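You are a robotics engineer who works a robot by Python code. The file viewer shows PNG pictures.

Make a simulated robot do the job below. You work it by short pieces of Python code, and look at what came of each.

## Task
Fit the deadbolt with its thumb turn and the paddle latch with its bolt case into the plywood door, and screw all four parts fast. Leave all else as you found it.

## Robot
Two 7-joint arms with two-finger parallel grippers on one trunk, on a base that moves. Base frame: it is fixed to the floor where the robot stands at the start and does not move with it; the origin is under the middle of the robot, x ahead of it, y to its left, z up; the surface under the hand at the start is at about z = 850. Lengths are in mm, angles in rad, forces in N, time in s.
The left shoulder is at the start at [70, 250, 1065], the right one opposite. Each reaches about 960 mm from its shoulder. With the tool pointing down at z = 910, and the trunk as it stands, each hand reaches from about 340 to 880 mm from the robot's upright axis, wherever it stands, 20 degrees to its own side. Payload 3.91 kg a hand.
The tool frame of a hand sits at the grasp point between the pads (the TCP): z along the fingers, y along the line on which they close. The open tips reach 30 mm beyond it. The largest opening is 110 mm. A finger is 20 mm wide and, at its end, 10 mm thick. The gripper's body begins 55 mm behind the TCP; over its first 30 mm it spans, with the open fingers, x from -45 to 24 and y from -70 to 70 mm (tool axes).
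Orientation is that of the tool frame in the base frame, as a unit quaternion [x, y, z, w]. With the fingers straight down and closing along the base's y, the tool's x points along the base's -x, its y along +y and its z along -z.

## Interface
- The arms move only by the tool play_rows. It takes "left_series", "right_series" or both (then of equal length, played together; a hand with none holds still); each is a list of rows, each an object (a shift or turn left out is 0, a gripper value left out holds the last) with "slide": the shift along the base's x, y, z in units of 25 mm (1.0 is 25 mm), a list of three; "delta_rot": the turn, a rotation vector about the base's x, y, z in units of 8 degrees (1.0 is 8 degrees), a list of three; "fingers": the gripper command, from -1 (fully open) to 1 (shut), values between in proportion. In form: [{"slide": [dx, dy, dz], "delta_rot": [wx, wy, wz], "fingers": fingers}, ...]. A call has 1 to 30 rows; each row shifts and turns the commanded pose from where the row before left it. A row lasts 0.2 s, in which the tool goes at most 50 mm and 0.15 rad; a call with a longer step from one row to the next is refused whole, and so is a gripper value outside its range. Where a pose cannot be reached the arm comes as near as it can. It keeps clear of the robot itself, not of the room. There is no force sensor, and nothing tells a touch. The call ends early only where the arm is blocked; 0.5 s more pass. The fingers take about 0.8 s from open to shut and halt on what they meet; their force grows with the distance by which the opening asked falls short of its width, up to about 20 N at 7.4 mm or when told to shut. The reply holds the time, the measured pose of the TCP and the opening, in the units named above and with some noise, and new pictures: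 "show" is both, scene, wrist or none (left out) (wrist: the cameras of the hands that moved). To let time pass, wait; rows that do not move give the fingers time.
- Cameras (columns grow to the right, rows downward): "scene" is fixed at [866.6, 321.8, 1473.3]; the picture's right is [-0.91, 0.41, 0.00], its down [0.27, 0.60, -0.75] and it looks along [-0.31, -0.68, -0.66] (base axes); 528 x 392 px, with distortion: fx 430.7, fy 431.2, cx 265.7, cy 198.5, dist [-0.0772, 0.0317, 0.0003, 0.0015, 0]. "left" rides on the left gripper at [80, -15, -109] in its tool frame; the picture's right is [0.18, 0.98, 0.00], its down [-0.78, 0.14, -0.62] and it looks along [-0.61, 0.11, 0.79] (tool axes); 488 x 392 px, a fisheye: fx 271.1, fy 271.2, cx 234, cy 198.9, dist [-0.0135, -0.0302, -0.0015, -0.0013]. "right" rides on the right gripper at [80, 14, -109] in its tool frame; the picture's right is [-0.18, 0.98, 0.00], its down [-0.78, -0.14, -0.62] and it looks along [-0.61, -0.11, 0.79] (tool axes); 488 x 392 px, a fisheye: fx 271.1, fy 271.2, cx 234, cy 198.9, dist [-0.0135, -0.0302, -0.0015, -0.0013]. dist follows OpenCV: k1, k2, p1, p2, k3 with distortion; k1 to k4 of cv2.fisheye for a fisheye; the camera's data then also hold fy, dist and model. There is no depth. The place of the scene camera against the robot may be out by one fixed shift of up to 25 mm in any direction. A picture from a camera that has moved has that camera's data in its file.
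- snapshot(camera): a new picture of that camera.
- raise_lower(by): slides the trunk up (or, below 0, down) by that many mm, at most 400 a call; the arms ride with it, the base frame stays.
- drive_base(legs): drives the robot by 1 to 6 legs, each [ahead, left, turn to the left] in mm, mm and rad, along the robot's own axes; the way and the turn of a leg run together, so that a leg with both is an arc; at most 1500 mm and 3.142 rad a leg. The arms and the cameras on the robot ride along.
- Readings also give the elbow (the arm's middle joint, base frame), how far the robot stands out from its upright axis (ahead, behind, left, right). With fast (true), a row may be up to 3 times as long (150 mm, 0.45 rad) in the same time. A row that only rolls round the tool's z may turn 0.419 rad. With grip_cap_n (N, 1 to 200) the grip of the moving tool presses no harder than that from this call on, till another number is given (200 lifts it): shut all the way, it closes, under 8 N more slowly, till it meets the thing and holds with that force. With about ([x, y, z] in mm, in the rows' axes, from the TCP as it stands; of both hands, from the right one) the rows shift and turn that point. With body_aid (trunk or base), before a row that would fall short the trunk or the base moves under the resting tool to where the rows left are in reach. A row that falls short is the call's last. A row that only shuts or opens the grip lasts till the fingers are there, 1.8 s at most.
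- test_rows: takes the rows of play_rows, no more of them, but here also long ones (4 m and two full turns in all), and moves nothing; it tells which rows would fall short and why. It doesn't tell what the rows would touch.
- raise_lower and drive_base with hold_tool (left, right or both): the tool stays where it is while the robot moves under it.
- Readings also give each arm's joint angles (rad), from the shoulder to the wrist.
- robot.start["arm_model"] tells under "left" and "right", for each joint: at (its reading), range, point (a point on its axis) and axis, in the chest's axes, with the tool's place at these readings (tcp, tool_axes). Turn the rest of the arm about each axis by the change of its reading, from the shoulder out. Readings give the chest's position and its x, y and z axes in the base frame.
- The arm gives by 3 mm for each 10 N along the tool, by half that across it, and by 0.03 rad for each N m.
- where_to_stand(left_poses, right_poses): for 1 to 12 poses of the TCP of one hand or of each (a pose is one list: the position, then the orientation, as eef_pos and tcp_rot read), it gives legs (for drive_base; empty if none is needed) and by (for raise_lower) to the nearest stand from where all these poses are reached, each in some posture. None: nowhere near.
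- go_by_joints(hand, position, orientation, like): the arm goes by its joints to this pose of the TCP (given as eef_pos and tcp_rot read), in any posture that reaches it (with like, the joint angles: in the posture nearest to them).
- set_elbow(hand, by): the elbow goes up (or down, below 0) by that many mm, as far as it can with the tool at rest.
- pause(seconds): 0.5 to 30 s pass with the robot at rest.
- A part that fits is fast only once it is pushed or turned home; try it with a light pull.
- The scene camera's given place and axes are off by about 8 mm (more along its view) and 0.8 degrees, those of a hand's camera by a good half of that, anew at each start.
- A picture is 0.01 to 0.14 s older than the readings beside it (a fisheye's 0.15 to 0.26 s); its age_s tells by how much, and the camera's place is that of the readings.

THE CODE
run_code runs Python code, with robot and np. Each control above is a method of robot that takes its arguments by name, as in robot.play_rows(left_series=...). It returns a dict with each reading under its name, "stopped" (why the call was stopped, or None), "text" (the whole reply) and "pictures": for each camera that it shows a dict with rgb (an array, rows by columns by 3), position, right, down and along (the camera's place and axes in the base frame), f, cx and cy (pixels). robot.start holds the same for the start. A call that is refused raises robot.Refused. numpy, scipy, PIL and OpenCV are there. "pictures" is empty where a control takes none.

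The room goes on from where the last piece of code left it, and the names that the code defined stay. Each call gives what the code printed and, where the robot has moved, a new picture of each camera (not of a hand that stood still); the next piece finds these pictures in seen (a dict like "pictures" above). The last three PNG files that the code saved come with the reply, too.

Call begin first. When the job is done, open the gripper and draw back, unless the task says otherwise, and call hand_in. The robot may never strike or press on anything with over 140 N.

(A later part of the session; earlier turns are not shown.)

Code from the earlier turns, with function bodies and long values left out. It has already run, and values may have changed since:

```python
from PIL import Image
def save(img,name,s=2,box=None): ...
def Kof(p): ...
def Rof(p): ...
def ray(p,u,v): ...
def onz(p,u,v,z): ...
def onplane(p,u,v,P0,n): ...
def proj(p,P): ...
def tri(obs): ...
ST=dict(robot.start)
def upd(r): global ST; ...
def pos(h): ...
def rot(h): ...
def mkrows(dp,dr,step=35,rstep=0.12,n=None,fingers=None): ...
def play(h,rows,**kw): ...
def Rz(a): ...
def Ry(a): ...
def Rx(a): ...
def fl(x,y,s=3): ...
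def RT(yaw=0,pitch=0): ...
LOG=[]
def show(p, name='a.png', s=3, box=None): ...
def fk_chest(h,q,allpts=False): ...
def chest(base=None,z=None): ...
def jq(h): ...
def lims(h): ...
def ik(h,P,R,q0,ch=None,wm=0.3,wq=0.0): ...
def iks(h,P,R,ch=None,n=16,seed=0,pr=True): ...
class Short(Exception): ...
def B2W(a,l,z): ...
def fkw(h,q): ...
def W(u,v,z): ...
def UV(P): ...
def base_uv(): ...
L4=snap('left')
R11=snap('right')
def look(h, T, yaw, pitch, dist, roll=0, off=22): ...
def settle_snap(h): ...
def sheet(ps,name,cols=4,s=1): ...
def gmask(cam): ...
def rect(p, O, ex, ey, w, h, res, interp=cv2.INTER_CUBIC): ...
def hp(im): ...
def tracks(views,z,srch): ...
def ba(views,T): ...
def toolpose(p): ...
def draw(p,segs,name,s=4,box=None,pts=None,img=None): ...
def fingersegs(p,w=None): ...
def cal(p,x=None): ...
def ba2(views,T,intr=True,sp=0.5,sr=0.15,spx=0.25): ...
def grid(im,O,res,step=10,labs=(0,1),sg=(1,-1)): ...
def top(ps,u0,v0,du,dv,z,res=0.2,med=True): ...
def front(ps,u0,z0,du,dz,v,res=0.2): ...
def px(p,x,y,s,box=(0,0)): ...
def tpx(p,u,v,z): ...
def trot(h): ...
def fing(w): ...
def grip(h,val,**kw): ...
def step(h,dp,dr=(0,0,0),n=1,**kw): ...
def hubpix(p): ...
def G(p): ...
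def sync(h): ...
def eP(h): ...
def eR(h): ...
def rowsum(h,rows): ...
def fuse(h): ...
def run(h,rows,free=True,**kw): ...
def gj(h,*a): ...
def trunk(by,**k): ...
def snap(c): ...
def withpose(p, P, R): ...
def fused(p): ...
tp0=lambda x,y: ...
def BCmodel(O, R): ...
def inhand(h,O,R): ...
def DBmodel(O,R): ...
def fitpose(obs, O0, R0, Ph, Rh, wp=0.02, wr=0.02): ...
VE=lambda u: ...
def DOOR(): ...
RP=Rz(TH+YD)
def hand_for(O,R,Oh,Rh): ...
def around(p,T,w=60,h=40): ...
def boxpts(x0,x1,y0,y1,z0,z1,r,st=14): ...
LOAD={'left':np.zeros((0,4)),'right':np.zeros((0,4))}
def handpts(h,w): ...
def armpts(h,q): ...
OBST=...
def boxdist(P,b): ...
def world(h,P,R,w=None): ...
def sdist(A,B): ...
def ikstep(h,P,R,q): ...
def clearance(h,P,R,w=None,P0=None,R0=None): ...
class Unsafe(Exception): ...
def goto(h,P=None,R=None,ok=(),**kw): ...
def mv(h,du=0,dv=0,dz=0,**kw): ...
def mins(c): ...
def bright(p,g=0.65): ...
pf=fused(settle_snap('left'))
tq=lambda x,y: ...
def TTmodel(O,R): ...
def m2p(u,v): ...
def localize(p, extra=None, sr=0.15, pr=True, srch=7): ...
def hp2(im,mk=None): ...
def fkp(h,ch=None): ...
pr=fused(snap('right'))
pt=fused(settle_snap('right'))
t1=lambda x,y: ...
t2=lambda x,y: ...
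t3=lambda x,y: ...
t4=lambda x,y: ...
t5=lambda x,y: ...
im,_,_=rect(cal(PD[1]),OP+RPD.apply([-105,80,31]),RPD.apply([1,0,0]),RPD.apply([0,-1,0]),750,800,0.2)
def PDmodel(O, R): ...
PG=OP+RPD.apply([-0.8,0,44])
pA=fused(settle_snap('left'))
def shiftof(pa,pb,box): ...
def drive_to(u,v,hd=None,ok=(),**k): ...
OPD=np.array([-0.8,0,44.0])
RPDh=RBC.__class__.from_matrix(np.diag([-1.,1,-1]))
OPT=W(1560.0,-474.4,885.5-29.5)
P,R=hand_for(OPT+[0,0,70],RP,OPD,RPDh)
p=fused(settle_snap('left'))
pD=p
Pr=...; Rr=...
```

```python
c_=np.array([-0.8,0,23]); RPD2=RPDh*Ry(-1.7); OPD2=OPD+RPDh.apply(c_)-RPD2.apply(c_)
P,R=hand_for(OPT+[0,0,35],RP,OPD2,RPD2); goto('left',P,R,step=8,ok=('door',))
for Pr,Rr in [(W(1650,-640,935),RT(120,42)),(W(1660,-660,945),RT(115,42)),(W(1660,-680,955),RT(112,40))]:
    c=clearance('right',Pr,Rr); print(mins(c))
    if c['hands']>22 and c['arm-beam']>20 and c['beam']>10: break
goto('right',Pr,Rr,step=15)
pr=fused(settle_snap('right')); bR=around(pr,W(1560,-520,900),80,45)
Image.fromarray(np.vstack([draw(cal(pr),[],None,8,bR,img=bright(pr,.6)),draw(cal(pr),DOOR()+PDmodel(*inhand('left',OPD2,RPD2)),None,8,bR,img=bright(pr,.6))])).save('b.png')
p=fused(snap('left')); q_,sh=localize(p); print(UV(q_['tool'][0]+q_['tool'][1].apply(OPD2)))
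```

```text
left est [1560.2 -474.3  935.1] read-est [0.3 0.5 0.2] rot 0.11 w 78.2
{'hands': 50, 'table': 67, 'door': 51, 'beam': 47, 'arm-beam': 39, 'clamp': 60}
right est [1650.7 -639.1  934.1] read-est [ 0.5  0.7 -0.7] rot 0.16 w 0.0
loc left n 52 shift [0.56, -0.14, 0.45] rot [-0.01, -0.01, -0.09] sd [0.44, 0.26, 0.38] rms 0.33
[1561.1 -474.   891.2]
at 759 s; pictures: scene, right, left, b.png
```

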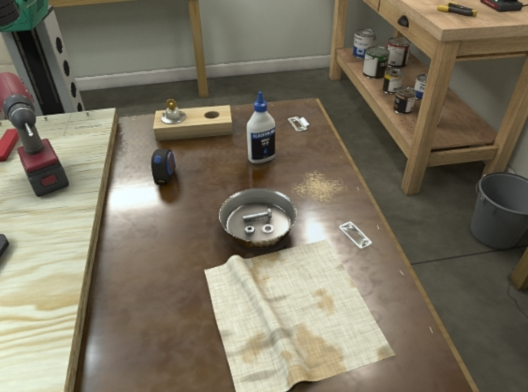

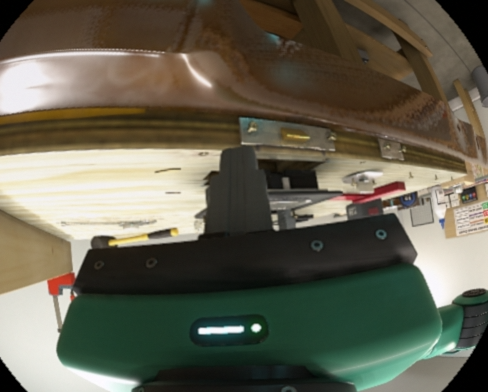

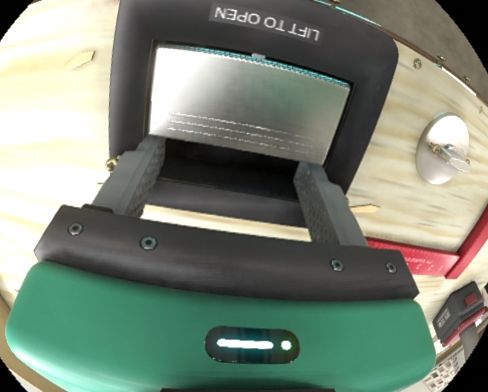

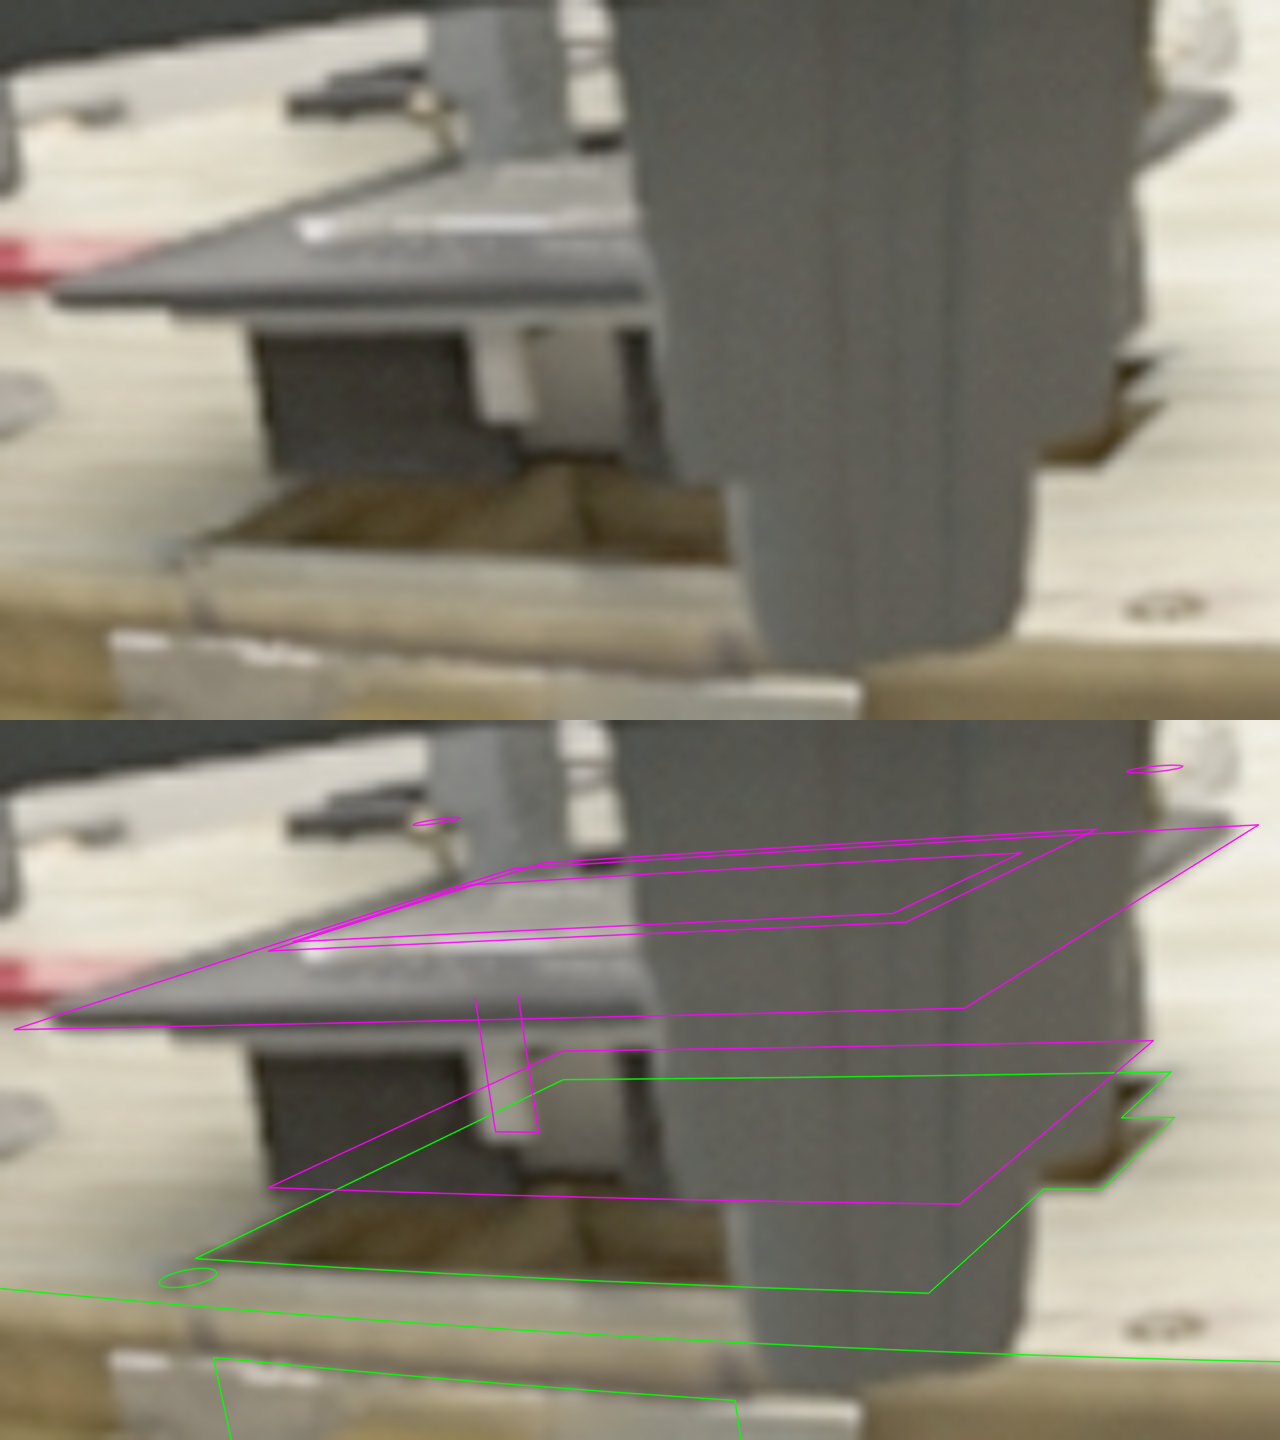

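```python
base_=eP('left')+W(-0.9,-0.5,0); p0=p; ims=[]
for z in (932,927,921,915,909,905,902,900,898.5):
    goto('left',np.r_[base_[:2],z],step=2,free=False,ok=('door','table'))
    p=fused(settle_snap('left')); q_,sh=localize(p,pr=False); s_=shiftof(p0,p,(200,0,340,70))
    print('  vis',UV(q_['tool'][0]),s_)
    if z in(921,909,902,898.5): ims.append(draw(cal(snap('right')),[],None,4,bR))
    if pos('left')[2]-z>2.6 or np.abs(s_[0]).max()>1.2: print('push back'); break
ims.append(draw(cal(snap('right')),[],None,4,bR))
sheet(ims,'a.png',2,1)
```

```text
left est [1559.3 -474.8  932. ] read-est [-0.3 -0.6  0.9] rot 0.11 w 78.2
  vis [1559.9 -475.1  932.5] (array([0., 0.]), 0.99)
left est [1559.3 -474.8  927. ] read-est [ 1.3 -1.1 -0.6] rot 0.11 w 78.2
  vis [1560.1 -475.   926.8] (array([0., 0.]), 0.98)
left est [1559.3 -474.8  921. ] read-est [ 0.7  0.9 -0. ] rot 0.07 w 78.2
  vis [1559.3 -475.   921.3] (array([0., 0.]), 0.97)
left est [1559.3 -474.8  915. ] read-est [-0.9 -1.2 -0. ] rot 0.11 w 78.2
  vis [1559.8 -475.2  915.2] (array([0., 0.]), 0.96)
left est [1559.3 -474.8  909. ] read-est [-0.7 -0.5 -0.6] rot 0.11 w 78.2
  vis [1559.5 -475.   909.6] (array([0., 0.]), 0.96)
left est [1559.3 -474.8  905. ] read-est [0.2 1.1 1.1] rot 0.07 w 78.2
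  vis [1559.3 -475.   906.1] (array([0., 0.]), 0.95)
left est [1559.3 -474.8  902. ] read-est [-0.  -0.8  1.8] rot 0.74 w 78.2
  vis [1559.1 -475.1  902.8] (array([0., 0.]), 0.96)
left est [1559.3 -474.8  900. ] read-est [0.4 0.3 2.3] rot 0.40 w 78.2
  vis [1559.1 -474.9  902.2] (array([0., 0.]), 0.97)
left est [1559.3 -474.8  898.5] read-est [ 0.7 -1.   1.7] rot 0.55 w 78.2
  vis [1559.3 -475.8  900.1] (array([0., 0.]), 0.97)
at 783 s; pictures: scene, left, a.png
```

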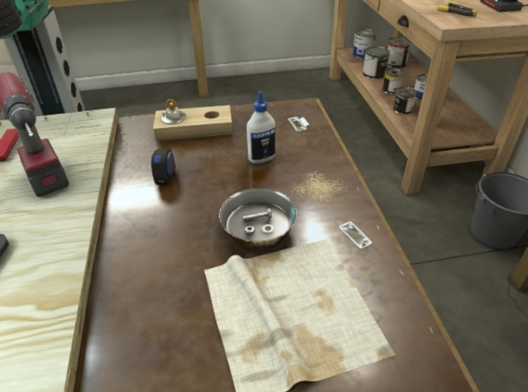

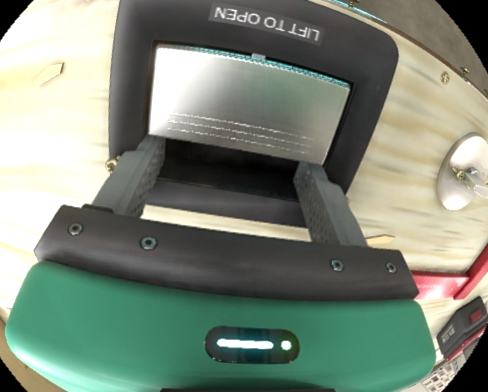

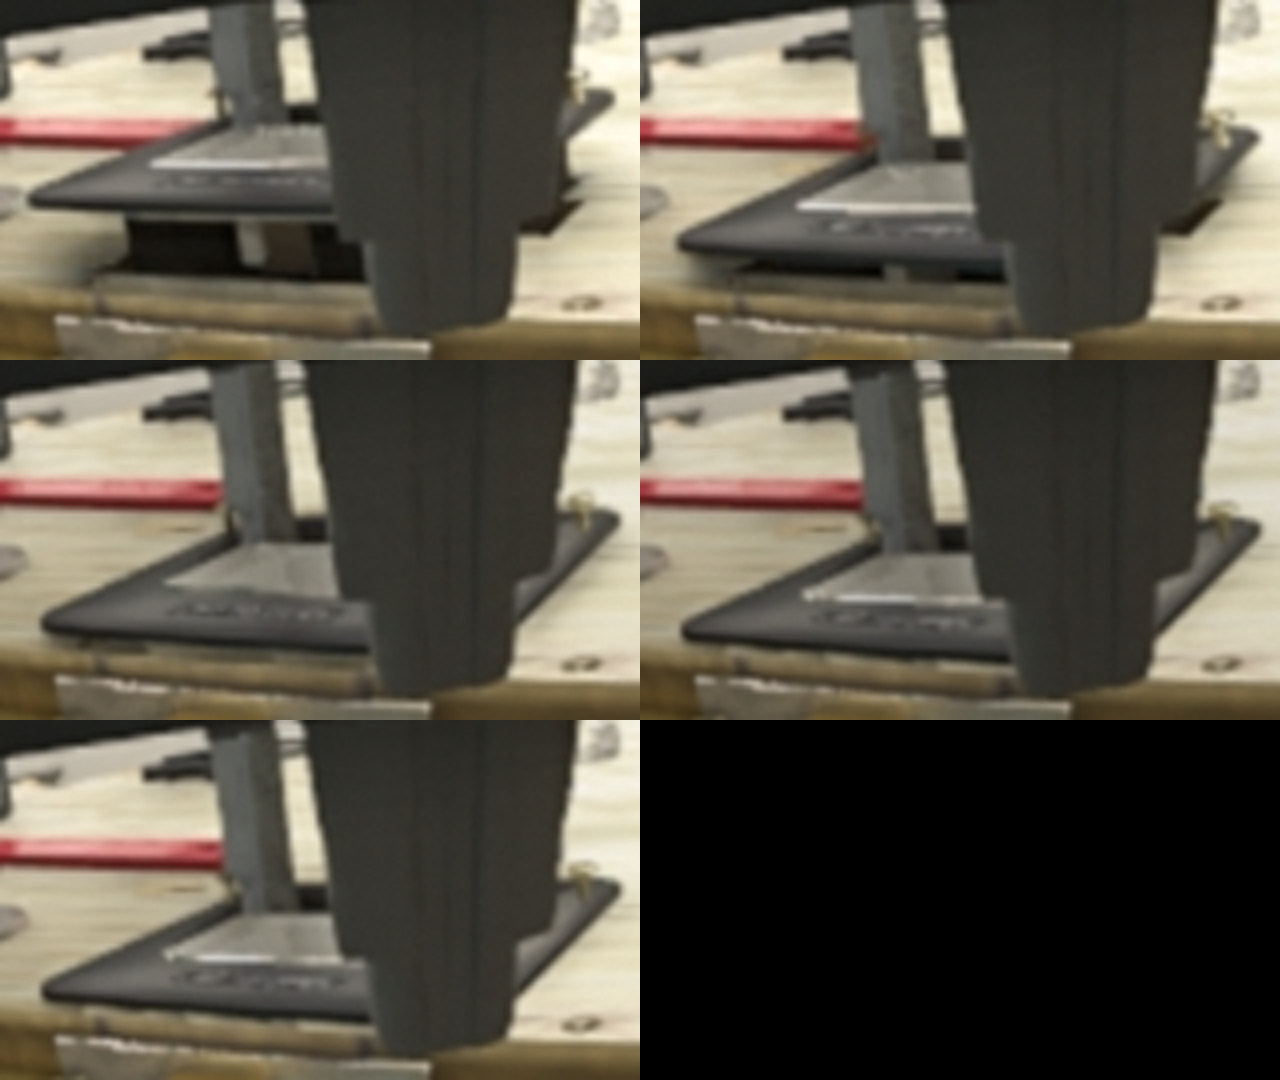

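```python
goto('left',np.r_[base_[:2],900],step=2,free=False,ok=('door','table'))
grip('left',fing(64)); LOAD['left']=np.zeros((0,4))
mv('left',dz=70,step=10,ok=('door','table'))
pr=fused(snap('right'))
grip('left',-1)
OBST['paddle']=(1490,1630,-570,-443,885,899)
goto('right',W(1680,-720,1000),RT(115,35))
goto('right',W(1720,-760,1150),RT(100,15))
P,R=look('left',W(1560,-510,888),90,-22,235,0,25); goto('left',P,R); pt=fused(settle_snap('left')); qt,_=localize(pt)
P,R=look('left',W(1560,-560,885),90,52,220,0,25); goto('left',W(1545,-620,990),RT(90,20)); goto('left',P,R); pf=fused(settle_snap('left'))
draw(qt,DOOR()[:2]+PDmodel(OPT,RP)[:3]+PDmodel(OPT,RP)[5:],'a.png',5,around(pt,W(1560,-505,888),120,105),img=bright(pt,.7))
bF=around(pf,W(1560,-560,882),110,42)
Image.fromarray(np.vstack([draw(cal(pf),[],None,7,bF,img=bright(pf,.7)),draw(cal(pf),DOOR()[:2]+PDmodel(OPT,RP)[:3]+PDmodel(OPT,RP)[5:],None,7,bF,img=bright(pf,.7))])).save('b.png')
```

```text
left est [1559.3 -474.8  900. ] read-est [ 0.6 -0.9  0.3] rot 0.40 w 78.2
left width 64.1
left est [1559.1 -475.3  971.2] read-est [-0.1 -0.6  1.5] rot 0.08 w 64.1
left width 110.1
STOP None ['right hand out of reach, approached as far as the arm can: row 4 (row 4: joint 4 at its end (1 is at the shoulder); short by 25.0 mm and 0.035 rad)']
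Traceback (most recent call last):
  File "code110", line 7, in <module>
    goto('right',W(1680,-720,1000),RT(115,35))
    ~~~~^^^^^^^^^^^^^^^^^^^^^^^^^^^^^^^^^^^^^^
  File "code62", line 47, in goto
    return _goto(h,P,R,**kw)
  File "code43", line 27, in goto
    r=run(h,mkrows(dp,dr,step,rstep,n),free,**kw)
  File "code43", line 20, in run
    print('STOP',r['stopped'],[l for l in r['text'].split('\n') if 'reach' in l or 'block' in l or 'stop' in l or 'back' in l]); sync(h); raise Short()
                                                                                                                                          ^^^^^^^^^^^^^
Short
at 792 s; pictures: scene, right, left
```

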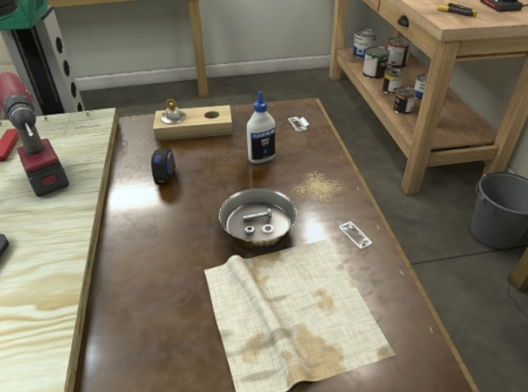

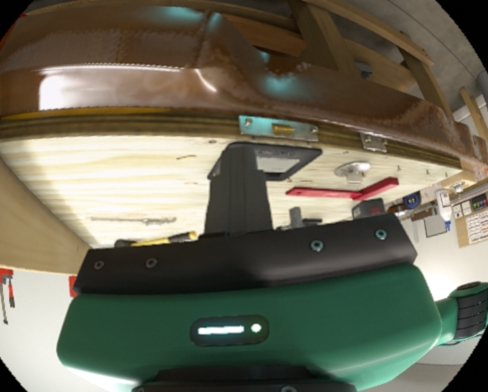

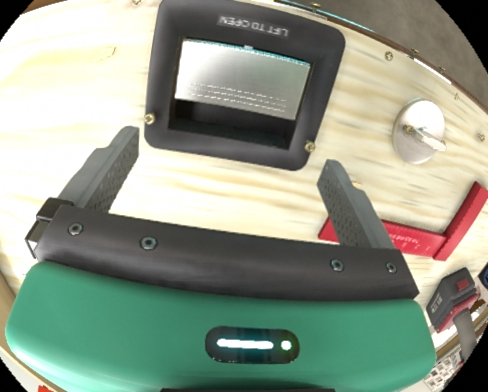

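```python
pt=fused(settle_snap('left')); qt,_=localize(pt)
goto('left',W(1500,-520,1080),RT(90,0))
goto('left',W(1300,-560,1150),RT(90,0))
goto('right',W(1680,-660,1080),RT(105,15))
drive_to(1290,-1190,90)
grip('right',-1)
P,R=look('right',W(1560,-565,885),90,58,225,0,25); print(UV(P)); goto('right',P+[0,0,60],R); goto('right',P,R); pf=fused(settle_snap('right')); print(UV(pf['position']))
draw(qt,DOOR()[:2]+PDmodel(OPT,RP)[:3]+PDmodel(OPT,RP)[5:],'a.png',5,around(pt,W(1560,-505,888),120,95),img=bright(pt,.7))
bF=around(pf,W(1560,-560,882),110,42)
Image.fromarray(np.vstack([draw(cal(pf),[],None,7,bF,img=bright(pf,.7)),draw(cal(pf),DOOR()[:2]+PDmodel(OPT,RP)[:3]+PDmodel(OPT,RP)[5:],None,7,bF,img=bright(pf,.7))])).save('b.png')
```

```text
loc left n 90 shift [0.5, -0.02, 1.04] rot [-0.08, -0.06, -0.08] sd [0.38, 0.26, 0.3] rms 0.33
left est [1499.6 -520.8 1080.1] read-est [-0.3 -0.6  0. ] rot 0.14 w 110.1
left est [1300.2 -559.7 1149.3] read-est [ 0.1  0.1 -0.3] rot 0.01 w 110.1
right est [1681.5 -659.7 1079.1] read-est [ 0.8  0.2 -0.5] rot 0.05 w 0.0
base [ 1292.7 -1187.4    89.9] stopped None []
right width 109.9
[1574.  -653.5  922.5]
right est [1572.7 -654.1  983.2] read-est [-0.5 -0.2  0.2] rot 0.02 w 109.9
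right est [1573.6 -652.5  922.3] read-est [-0.4  1.1 -0.2] rot 0.05 w 109.9
[1558.8 -786.8  911.7]
at 806 s; pictures: scene, right, left, a.png, b.png
```

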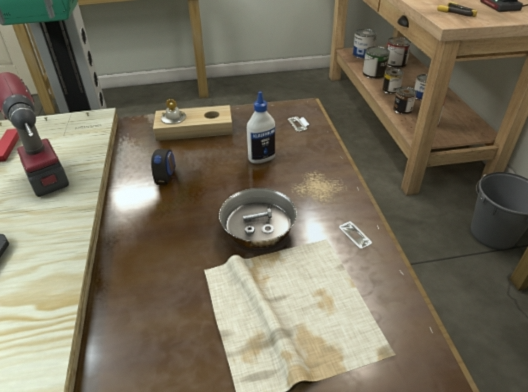

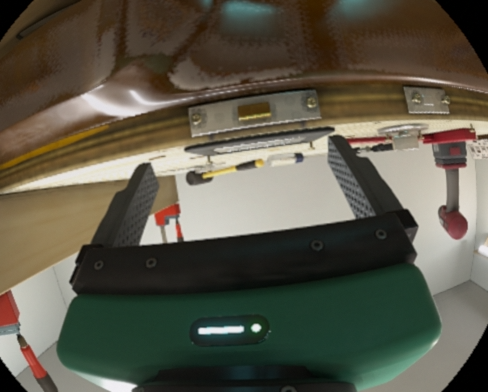

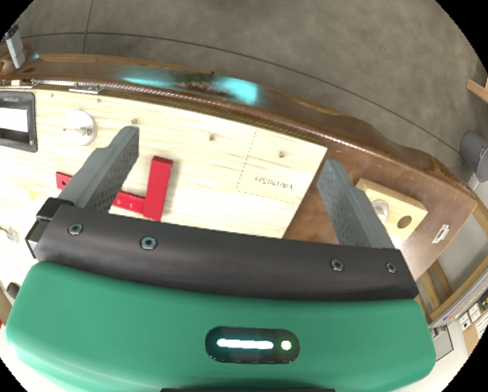

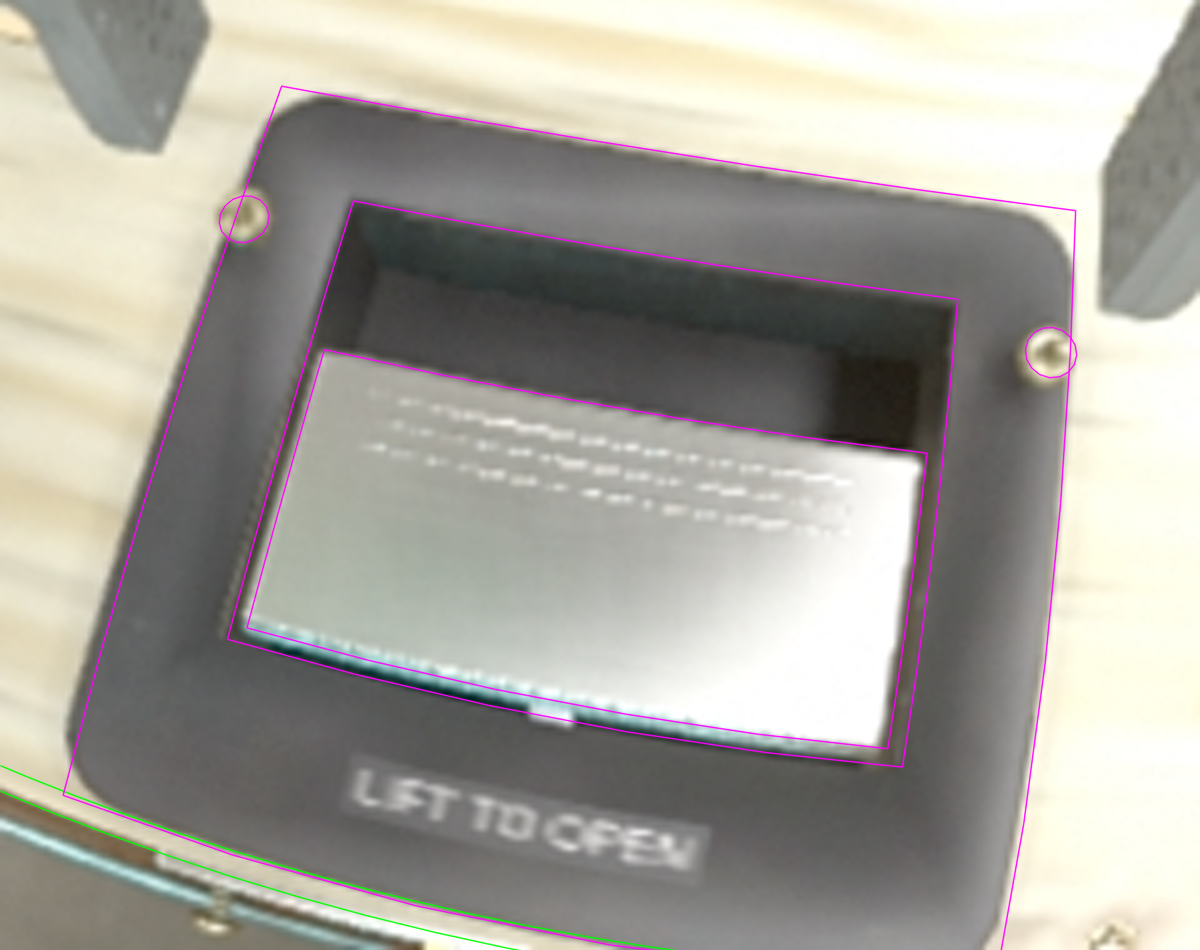

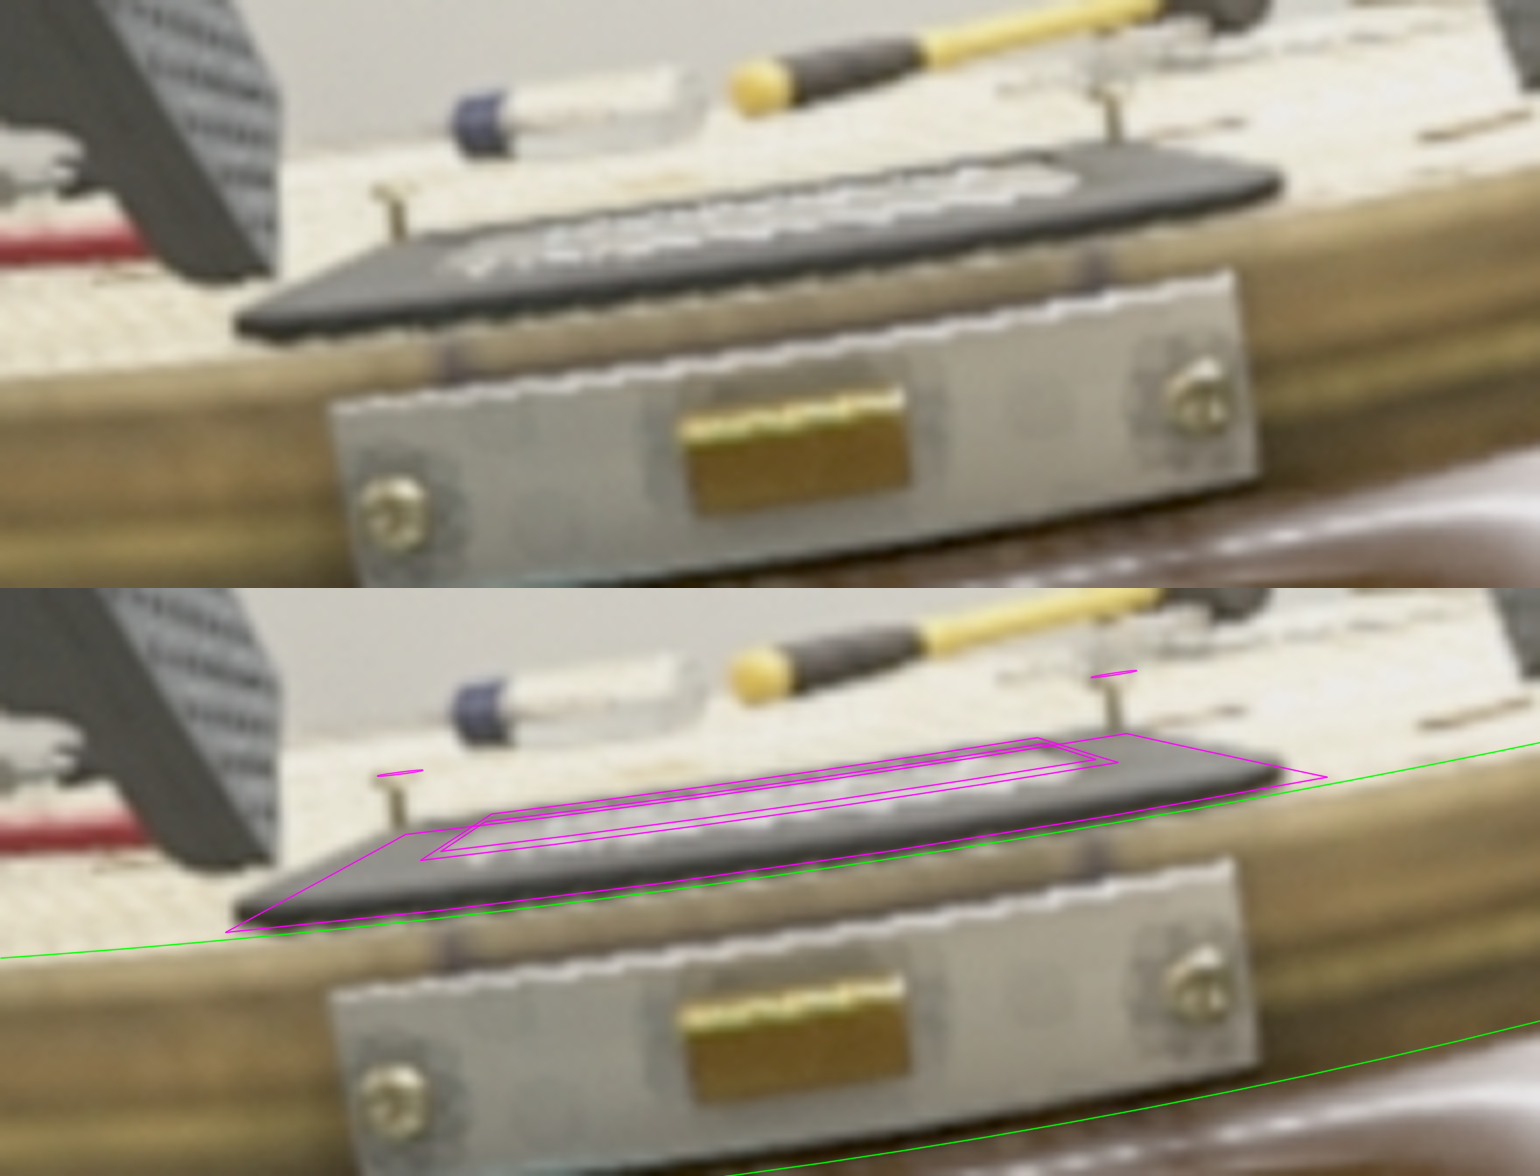

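```python
goto('right',W(1560,-680,1050),RT(90,30))
goto('right',W(1560,-680,1200),RT(90,5))
goto('left',W(1250,-640,1220),RT(90,5))
trunk(60)
drive_to(1290,-1100,65)
drive_to(1300,-960)
print(UV(pos('left')),UV(pos('right')),UV(ST['right_elbow']),UV(ST['left_elbow']))
OBST['cclamp']=(1130,1330,-130,120,885,910); OBST['mallet']=(1500,1760,20,300,885,950)
T=W(1455,-75,895)
goto('left',W(1440,-200,1150),RT(65,0))
SD=[]
for yaw,pitch,dist,off in [(61,-15,260,22),(61,25,240,22)]:
    P,R=look('left',T,yaw,pitch,dist,0,off); print(UV(P),mins(clearance('left',P,R)))
    goto('left',P,R); SD.append(fused(settle_snap('left')))
Image.fromarray(top([SD[0]],1330,10,240,160,899,0.18)).save('a.png')
bS=around(SD[1],T,130,45); print(bS)
draw(cal(SD[1]),[],'b.png',6,bS);
```

```text
right est [1560.9 -680.9 1051.1] read-est [ 0.6 -0.6  0.7] rot 0.03 w 109.9
right est [1561.4 -679.8 1200.6] read-est [0.8 0.1 0.4] rot 0.02 w 109.9
left est [1247.9 -641.6 1220.5] read-est [-1.2 -0.9  0.3] rot 0.08 w 110.1
base [ 1289.4 -1096.4    65.1] stopped None []
base [1302.6 -962.4   65. ] stopped None []
[1487.9 -449.1 1281.9] [1756.2 -613.8 1260. ] [1932.4 -940.2 1361.8] [1122.3 -416.  1376.3]
left est [1439.2 -199.5 1150.2] read-est [-0.2  0.1  0. ] rot 0.02 w 110.1
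[1450.3  -52.5 1027.1] {'arm-drill': 64}
STOP None ['left hand out of reach, approached as far as the arm can: row 3 (row 3: the arm is stretched; short by 4.0 mm and 0.0 rad)']
Traceback (most recent call last):
  File "code112", line 14, in <module>
    goto('left',P,R); SD.append(fused(settle_snap('left')))
    ~~~~^^^^^^^^^^^^
  File "code62", line 47, in goto
    return _goto(h,P,R,**kw)
  File "code43", line 27, in goto
    r=run(h,mkrows(dp,dr,step,rstep,n),free,**kw)
  File "code43", line 20, in run
    print('STOP',r['stopped'],[l for l in r['text'].split('\n') if 'reach' in l or 'block' in l or 'stop' in l or 'back' in l]); sync(h); raise Short()
                                                                                                                                          ^^^^^^^^^^^^^
Short
at 820 s; pictures: scene, right, left
```

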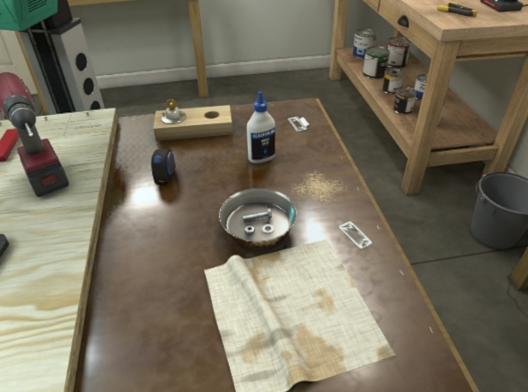

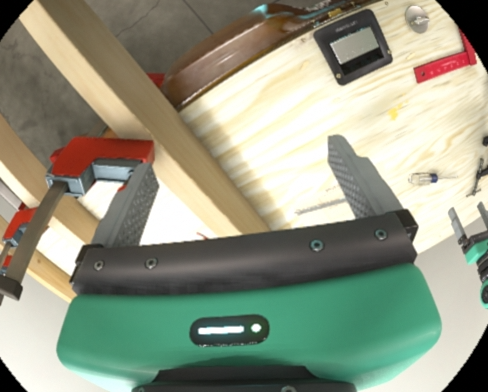

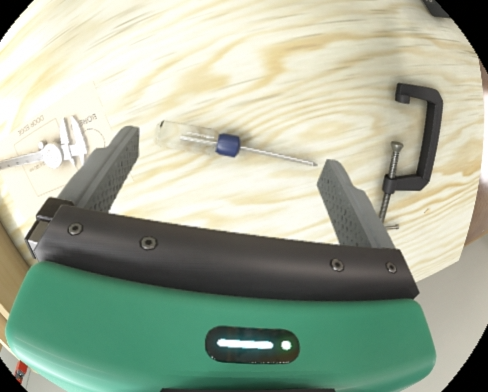

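```python
SD=[fused(settle_snap('left'))]
for yaw,pitch,dist,off in [(61,28,215,22)]:
    P,R=look('left',T,yaw,pitch,dist,0,off); print(UV(P),mins(clearance('left',P,R)))
    goto('left',P,R); SD.append(fused(settle_snap('left')))
Image.fromarray(top([SD[0]],1330,10,240,160,899,0.18)).save('a.png')
bS=around(SD[1],T,140,45); print(bS)
im=draw(cal(SD[1]),[],None,5,bS); Image.fromarray(np.clip((im.astype(float)-110)*1.75,0,255).astype(np.uint8)).save('b.png')
```

```text
[1421.1 -105.2  974.5] {'door': 58, 'arm-drill': -3, 'cclamp': 52}
UNSAFE left {'arm-drill': np.float64(-3.3)}
Traceback (most recent call last):
  File "code113", line 4, in <module>
    goto('left',P,R); SD.append(fused(settle_snap('left')))
    ~~~~^^^^^^^^^^^^
  File "code62", line 46, in goto
    if bad: print('UNSAFE',h,bad); raise Unsafe()
                                   ^^^^^^^^^^^^^^
Unsafe
at 820 s; pictures: scene
```

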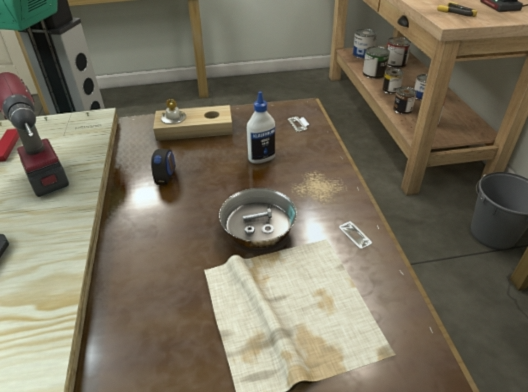

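```python
Image.fromarray(np.clip((top([SD[0]],1330,10,240,160,899,0.18).astype(float)-110)*1.75,0,255).astype(np.uint8)).save('a.png')
Image.fromarray(np.clip((top([R11],1330,10,240,160,899,0.3).astype(float)-110)*1.75,0,255).astype(np.uint8)).save('b.png')
print(UV(ST['left_elbow']),jq('left').round(2).tolist(),UV(pos('left')))
```

```text
[1277.4 -432.3 1263.2] [1.62, 0.04, -1.59, 0.15, 1.6, -1.74, 0.08] [1445.5 -125.1 1089.1]
at 820 s; pictures: a.png, b.png
```

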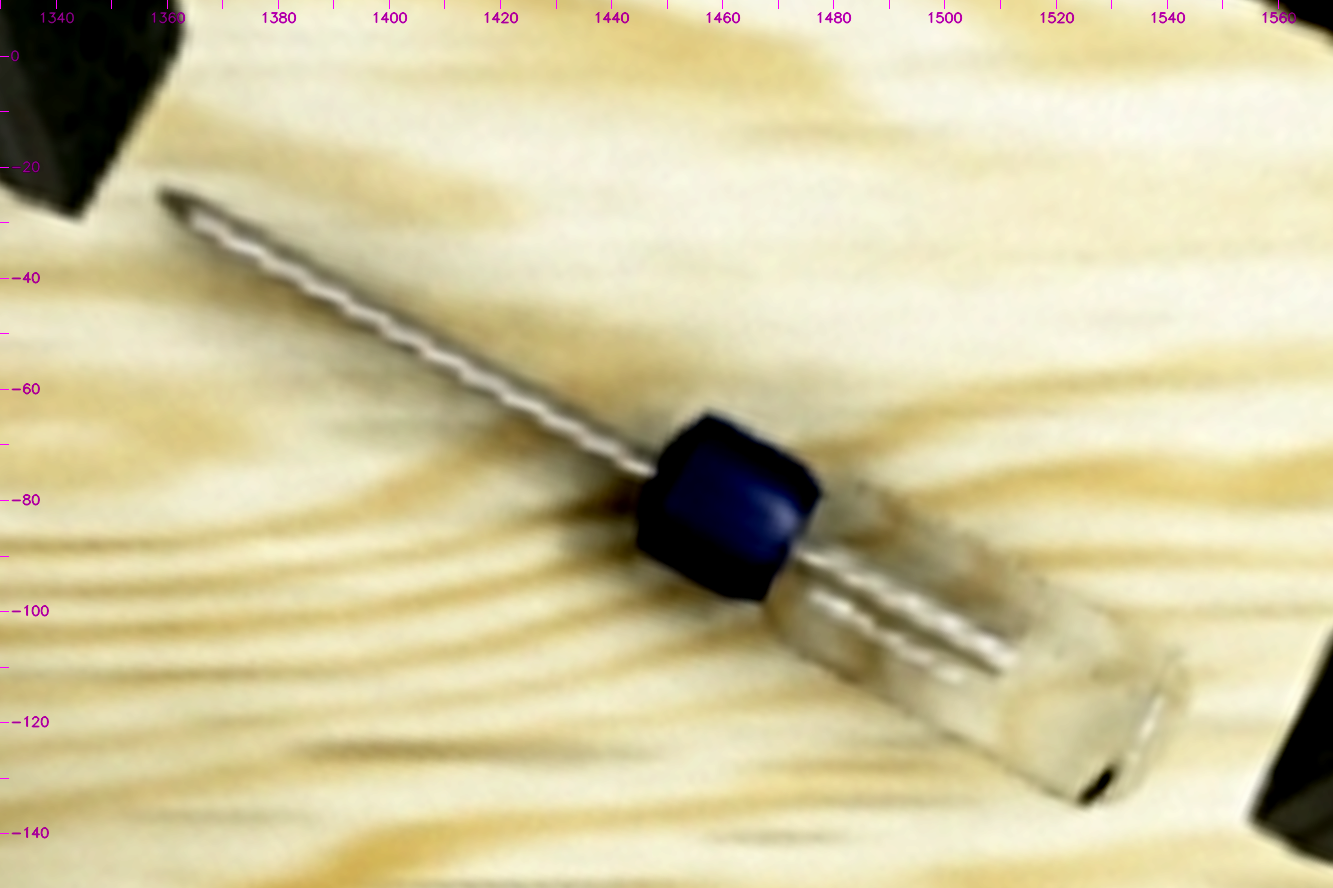

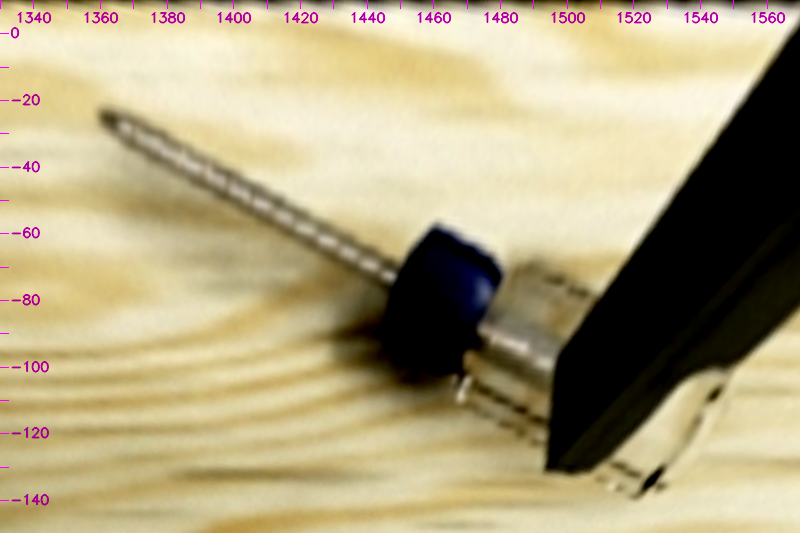

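```python
SD0=dict(tip=W(1358.5,-23.8,899.5),butt=W(1535.5,-123.5,899.5))
pp=[p for p in LOG if p['cam']=='left' and abs(UV(p['tp'])[2]-944.6)<2.5 and abs(UV(p['tp'])[1]+657)<2.5][0]
X,e=tri([px(L4,798,1043,3),px(pp,485,680,4,(90,130))]); print(UV(X),e)
print(UV(onz(*px(L4,798,1060,3),X[2]-20)),UV(onz(*px(L4,798,1012,3),X[2]+20)))
```

```text
[1209.6 -486.9  177. ] [[-0.0, 0.1], [0.0, -0.1]]
[1215.2 -509.5  157. ] [1200.1 -443.6  197. ]
at 820 s; pictures: none, as the robot has not moved
```

```python
goto('left',W(1400,-300,1230),RT(65,0))
goto('right',B2W(450,-130,1290),RT(65,0))
drive_to(1340,-895,55)
print(UV(pos('left')),UV(pos('right')),UV(ST['right_elbow']),UV(ST['left_elbow']))
yawS=-29.4; dS=(SD0['butt']-SD0['tip']); dS/=np.linalg.norm(dS)
PG=SD0['tip']+dS*115.5; PG[2]=918.5
goto('left',W(1440,-150,1100),RT(yawS,0))
goto('left',PG+[0,0,70],RT(yawS,0))
grip('left',fing(50))
goto('left',PG+[0,0,28],step=12)
print(UV(ST['left_elbow']),jq('left').round(2).tolist())
def SDmodel(tip,d):
    d=d/np.linalg.norm(d); a=np.cross(d,[0.1,0.2,1]); a/=np.linalg.norm(a); b=np.cross(d,a); t=np.linspace(0,2*np.pi,17)[:,None]
    return [np.array([tip,tip+d*100,tip+d*203])]+[tip+d*s+r*(a*np.cos(t)+b*np.sin(t)) for s,r in((104,12),(128,13),(200,15))]
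p=fused(settle_snap('left'))
draw(cal(p),SDmodel(SD0['tip'],dS)+[(s,(0,255,255)) for s in fingersegs(p)],'a.png',5,(150,150,350,391));
```

```text
left est [1398.6 -301.9 1230.5] read-est [-0.4 -0.5  0.2] rot 0.07 w 110.1
right est [1609.1 -610.3 1289.6] read-est [-0.6 -0.3 -0.2] rot 0.04 w 109.9
UNSAFE drive {'clamp': -1}
Traceback (most recent call last):
  File "code116", line 3, in <module>
    drive_to(1340,-895,55)
    ~~~~~~~~^^^^^^^^^^^^^^
  File "code104", line 10, in drive_to
    if bad: print('UNSAFE drive',bad); raise Unsafe()
                                       ^^^^^^^^^^^^^^
Unsafe
at 824 s; pictures: scene, right, left
```

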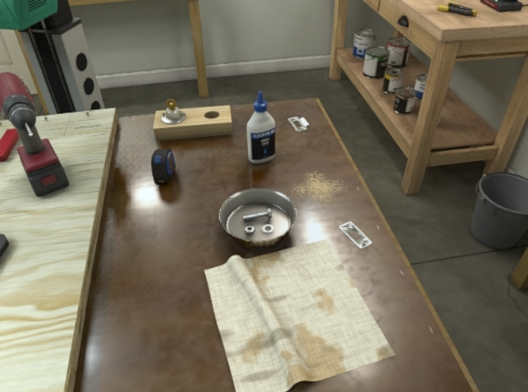

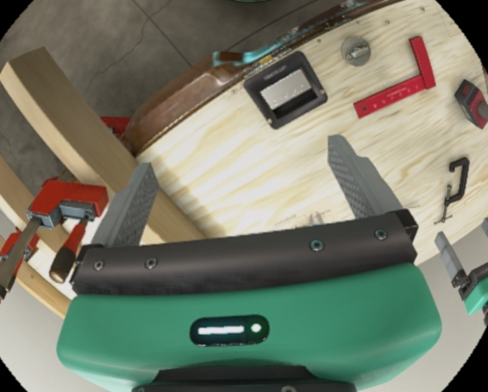

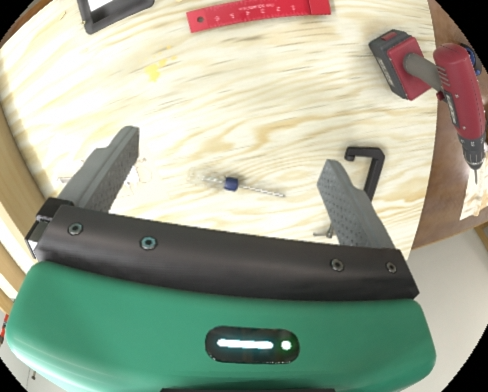

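```python
print(OBST)
print(base_uv())
```

```text
{'table': (420, 2900, -590, 335, 600, 850), 'door': (988, 2900, -574, 335, 850, 886), 'beam': (1885, 1965, -945, 400, 885, 1035), 'clamp': (1895, 2010, -680, -560, 1030, 1480), 'drill': (1060, 1175, -345, -90, 885, 1125), 'bottle': (586, 662, -352, -272, 850, 985), 'block': (675, 885, -535, -435, 850, 925), 'tape': (840, 925, -335, -255, 850, 930), 'square': (1205, 1452, -414, -350, 885, 892), 'key': (795, 870, -520, -450, 890, 955), 'stock': (1205, 1256, -492, -350, 885, 905), 'thumb': (1356, 1424, -547, -479, 885, 914), 'bottletip': (606, 642, -332, -292, 985, 1035), 'paddle': (1490, 1630, -570, -443, 885, 899), 'cclamp': (1130, 1330, -130, 120, 885, 910), 'mallet': (1500, 1760, 20, 300, 885, 950)}
(np.float64(1302.5170069660535), np.float64(-962.5830128171773), np.float64(65.01921551492086))
at 824 s; pictures: none, as the robot has not moved
```

```python
print(jq('left'),jq('right'))
print(lims('left'),lims('right'))
print({k:v for k,v in ST.items() if k not in('text','pictures')})
```

```text
[ 1.8  0.6 -1.5  1.5  1.7 -1.8  0.9] [ 2.1  0.7 -1.6  2.   2.1 -1.7  1.3]
[[-1.2  3. ]
 [-0.4  2.6]
 [-2.6  2.6]
 [ 0.   2.5]
 [-2.9  2.9]
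 [-2.   2. ]
 [-3.   3. ]] [[-1.2  3. ]
 [-0.4  2.6]
 [-2.6  2.6]
 [ 0.   2.5]
 [-2.9  2.9]
 [-2.   2. ]
 [-3.   3. ]]
{'stopped': None, 't': 824.0, 'left_eef_pos': [1273.1, -654.6, 1230.5], 'left_tcp_rot': [-0.424, 0.905, -0.001, 0.002], 'left_width': 110.1, 'left_joint angles': [1.81, 0.6, -1.463, 1.484, 1.747, -1.82, 0.918], 'left_elbow': [910.5, -663.6, 1326.4], 'right_eef_pos': [1395.7, -1006.1, 1289.4], 'right_tcp_rot': [-0.423, 0.906, 0.001, 0.001], 'right_width': 109.9, 'right_joint angles': [2.131, 0.672, -1.559, 1.972, 2.114, -1.721, 1.347], 'right_elbow': [1598.4, -1312.7, 1419.4], 'trunk travel left (down, up)': [-677.0, 263.0], 'robot x, y, heading': [1009.0, -1266.9, 0.873], 'stands out': [694.0, 290.0, 536.0, 552.0], 'chest position': [1008.9, -1261.2, 1242.7], 'chest axes': [[0.642, 0.7667, -0.004], [-0.7667, 0.642, 0.0004], [0.0029, 0.0028, 1.0]], 'arm_model': {'left': {'at': [1.77273, 0.13526, -1.28002, 1.60326, -1.35228, 1.87483, -1.61059], 'range': [[-1.15192, 2.96706], [-0.40143, 2.56563], [-2.56563, 2.56563], [0.03491, 2.51327], [-2.86234, 2.86234], [-2.00713, 2.00713], [-3.00197, 3.00197]], 'point': [[67.0, 176.3, 0.2], [67.0, 251.9, 0.1], [183.4, 268.1, 24.2], [456.4, 287.0, 86.7], [480.2, 176.3, 126.7], [489.4, -63.4, 202.7], [489.6, -63.5, 147.7]], 'axis': [[0.0, -1.0, 0.0018], [-0.2033, 0.0017, 0.9791], [-0.9702, -0.1352, -0.2012], [0.2326, -0.2857, -0.9296], [-0.0366, 0.9526, -0.3019], [0.9992, 0.0399, 0.0047], [-0.0048, 0.0025, 1.0]], 'slides': [False, False, False, False, False, False, False], 'tcp': [490.3, -63.9, 12.7], 'tool_axes': [[-1.0, 0.0, -0.0048], [0.0, 1.0, -0.0025], [0.0048, -0.0025, -1.0]]}, 'right': {'at': [0.41033, 2.12721, -0.1768, 2.17712, 2.14641, -1.50343, 0.42045], 'range': [[-1.15192, 2.96706], [-0.40143, 2.56563], [-2.56563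, 2.56563], [0.03491, 2.51327], [-2.86234, 2.86234], [-2.00713, 2.00713], [-3.00197, 3.00197]], 'point': [[67.0, -172.5, 0.8], [67.0, -248.1, 1.0], [41.5, -349.9, 59.2], [1.3, -589.3, 200.2], [116.7, -556.0, 203.6], [345.9, -453.5, 187.5], [346.1, -453.6, 132.5]], 'axis': [[0.0, -1.0, 0.0018], [-0.9158, -0.0007, -0.4015], [-0.2121, -0.8483, 0.4852], [-0.1746, 0.5214, 0.8352], [0.911, 0.4074, -0.0639], [0.4084, -0.9128, 0.0035], [0.0045, -0.0018, -1.0]], 'slides': [False, False, False, False, False, False, False], 'tcp': [346.7, -453.9, -2.5], 'tool_axes': [[-1.0, -0.0002, -0.0045], [-0.0002, 1.0, -0.0018], [0.0045, -0.0018, -1.0]]}}, "left joints allow a turn about the tool's z of": [3.84, -2.094], 'taken': '', "right joints allow a turn about the tool's z of": [2.269, -4.363], 'right hand out of reach, approached as far as the arm can': 'row 4 (row 4: joint 4 at its end (1 is at the shoulder); short by 25.0 mm and 0.035 rad)', 'left hand out of reach, approached as far as the arm can': 'row 3 (row 3: the arm is stretched; short by 4.0 mm and 0.0 rad)'}
at 824 s; pictures: none, as the robot has not moved
```

```python
from PIL import Image
ps=[snap('scene'),snap('left'),snap('right')]
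for p,n in zip(ps,['s','l','r']):
    im=Image.fromarray(p['rgb']); 
    if n!='s': im=im.rotate(180)
    im.resize((im.width*2,im.height*2),Image.LANCZOS).save(n+'.png')
```

```text
at 824 s; pictures: s.png, l.png, r.png
```

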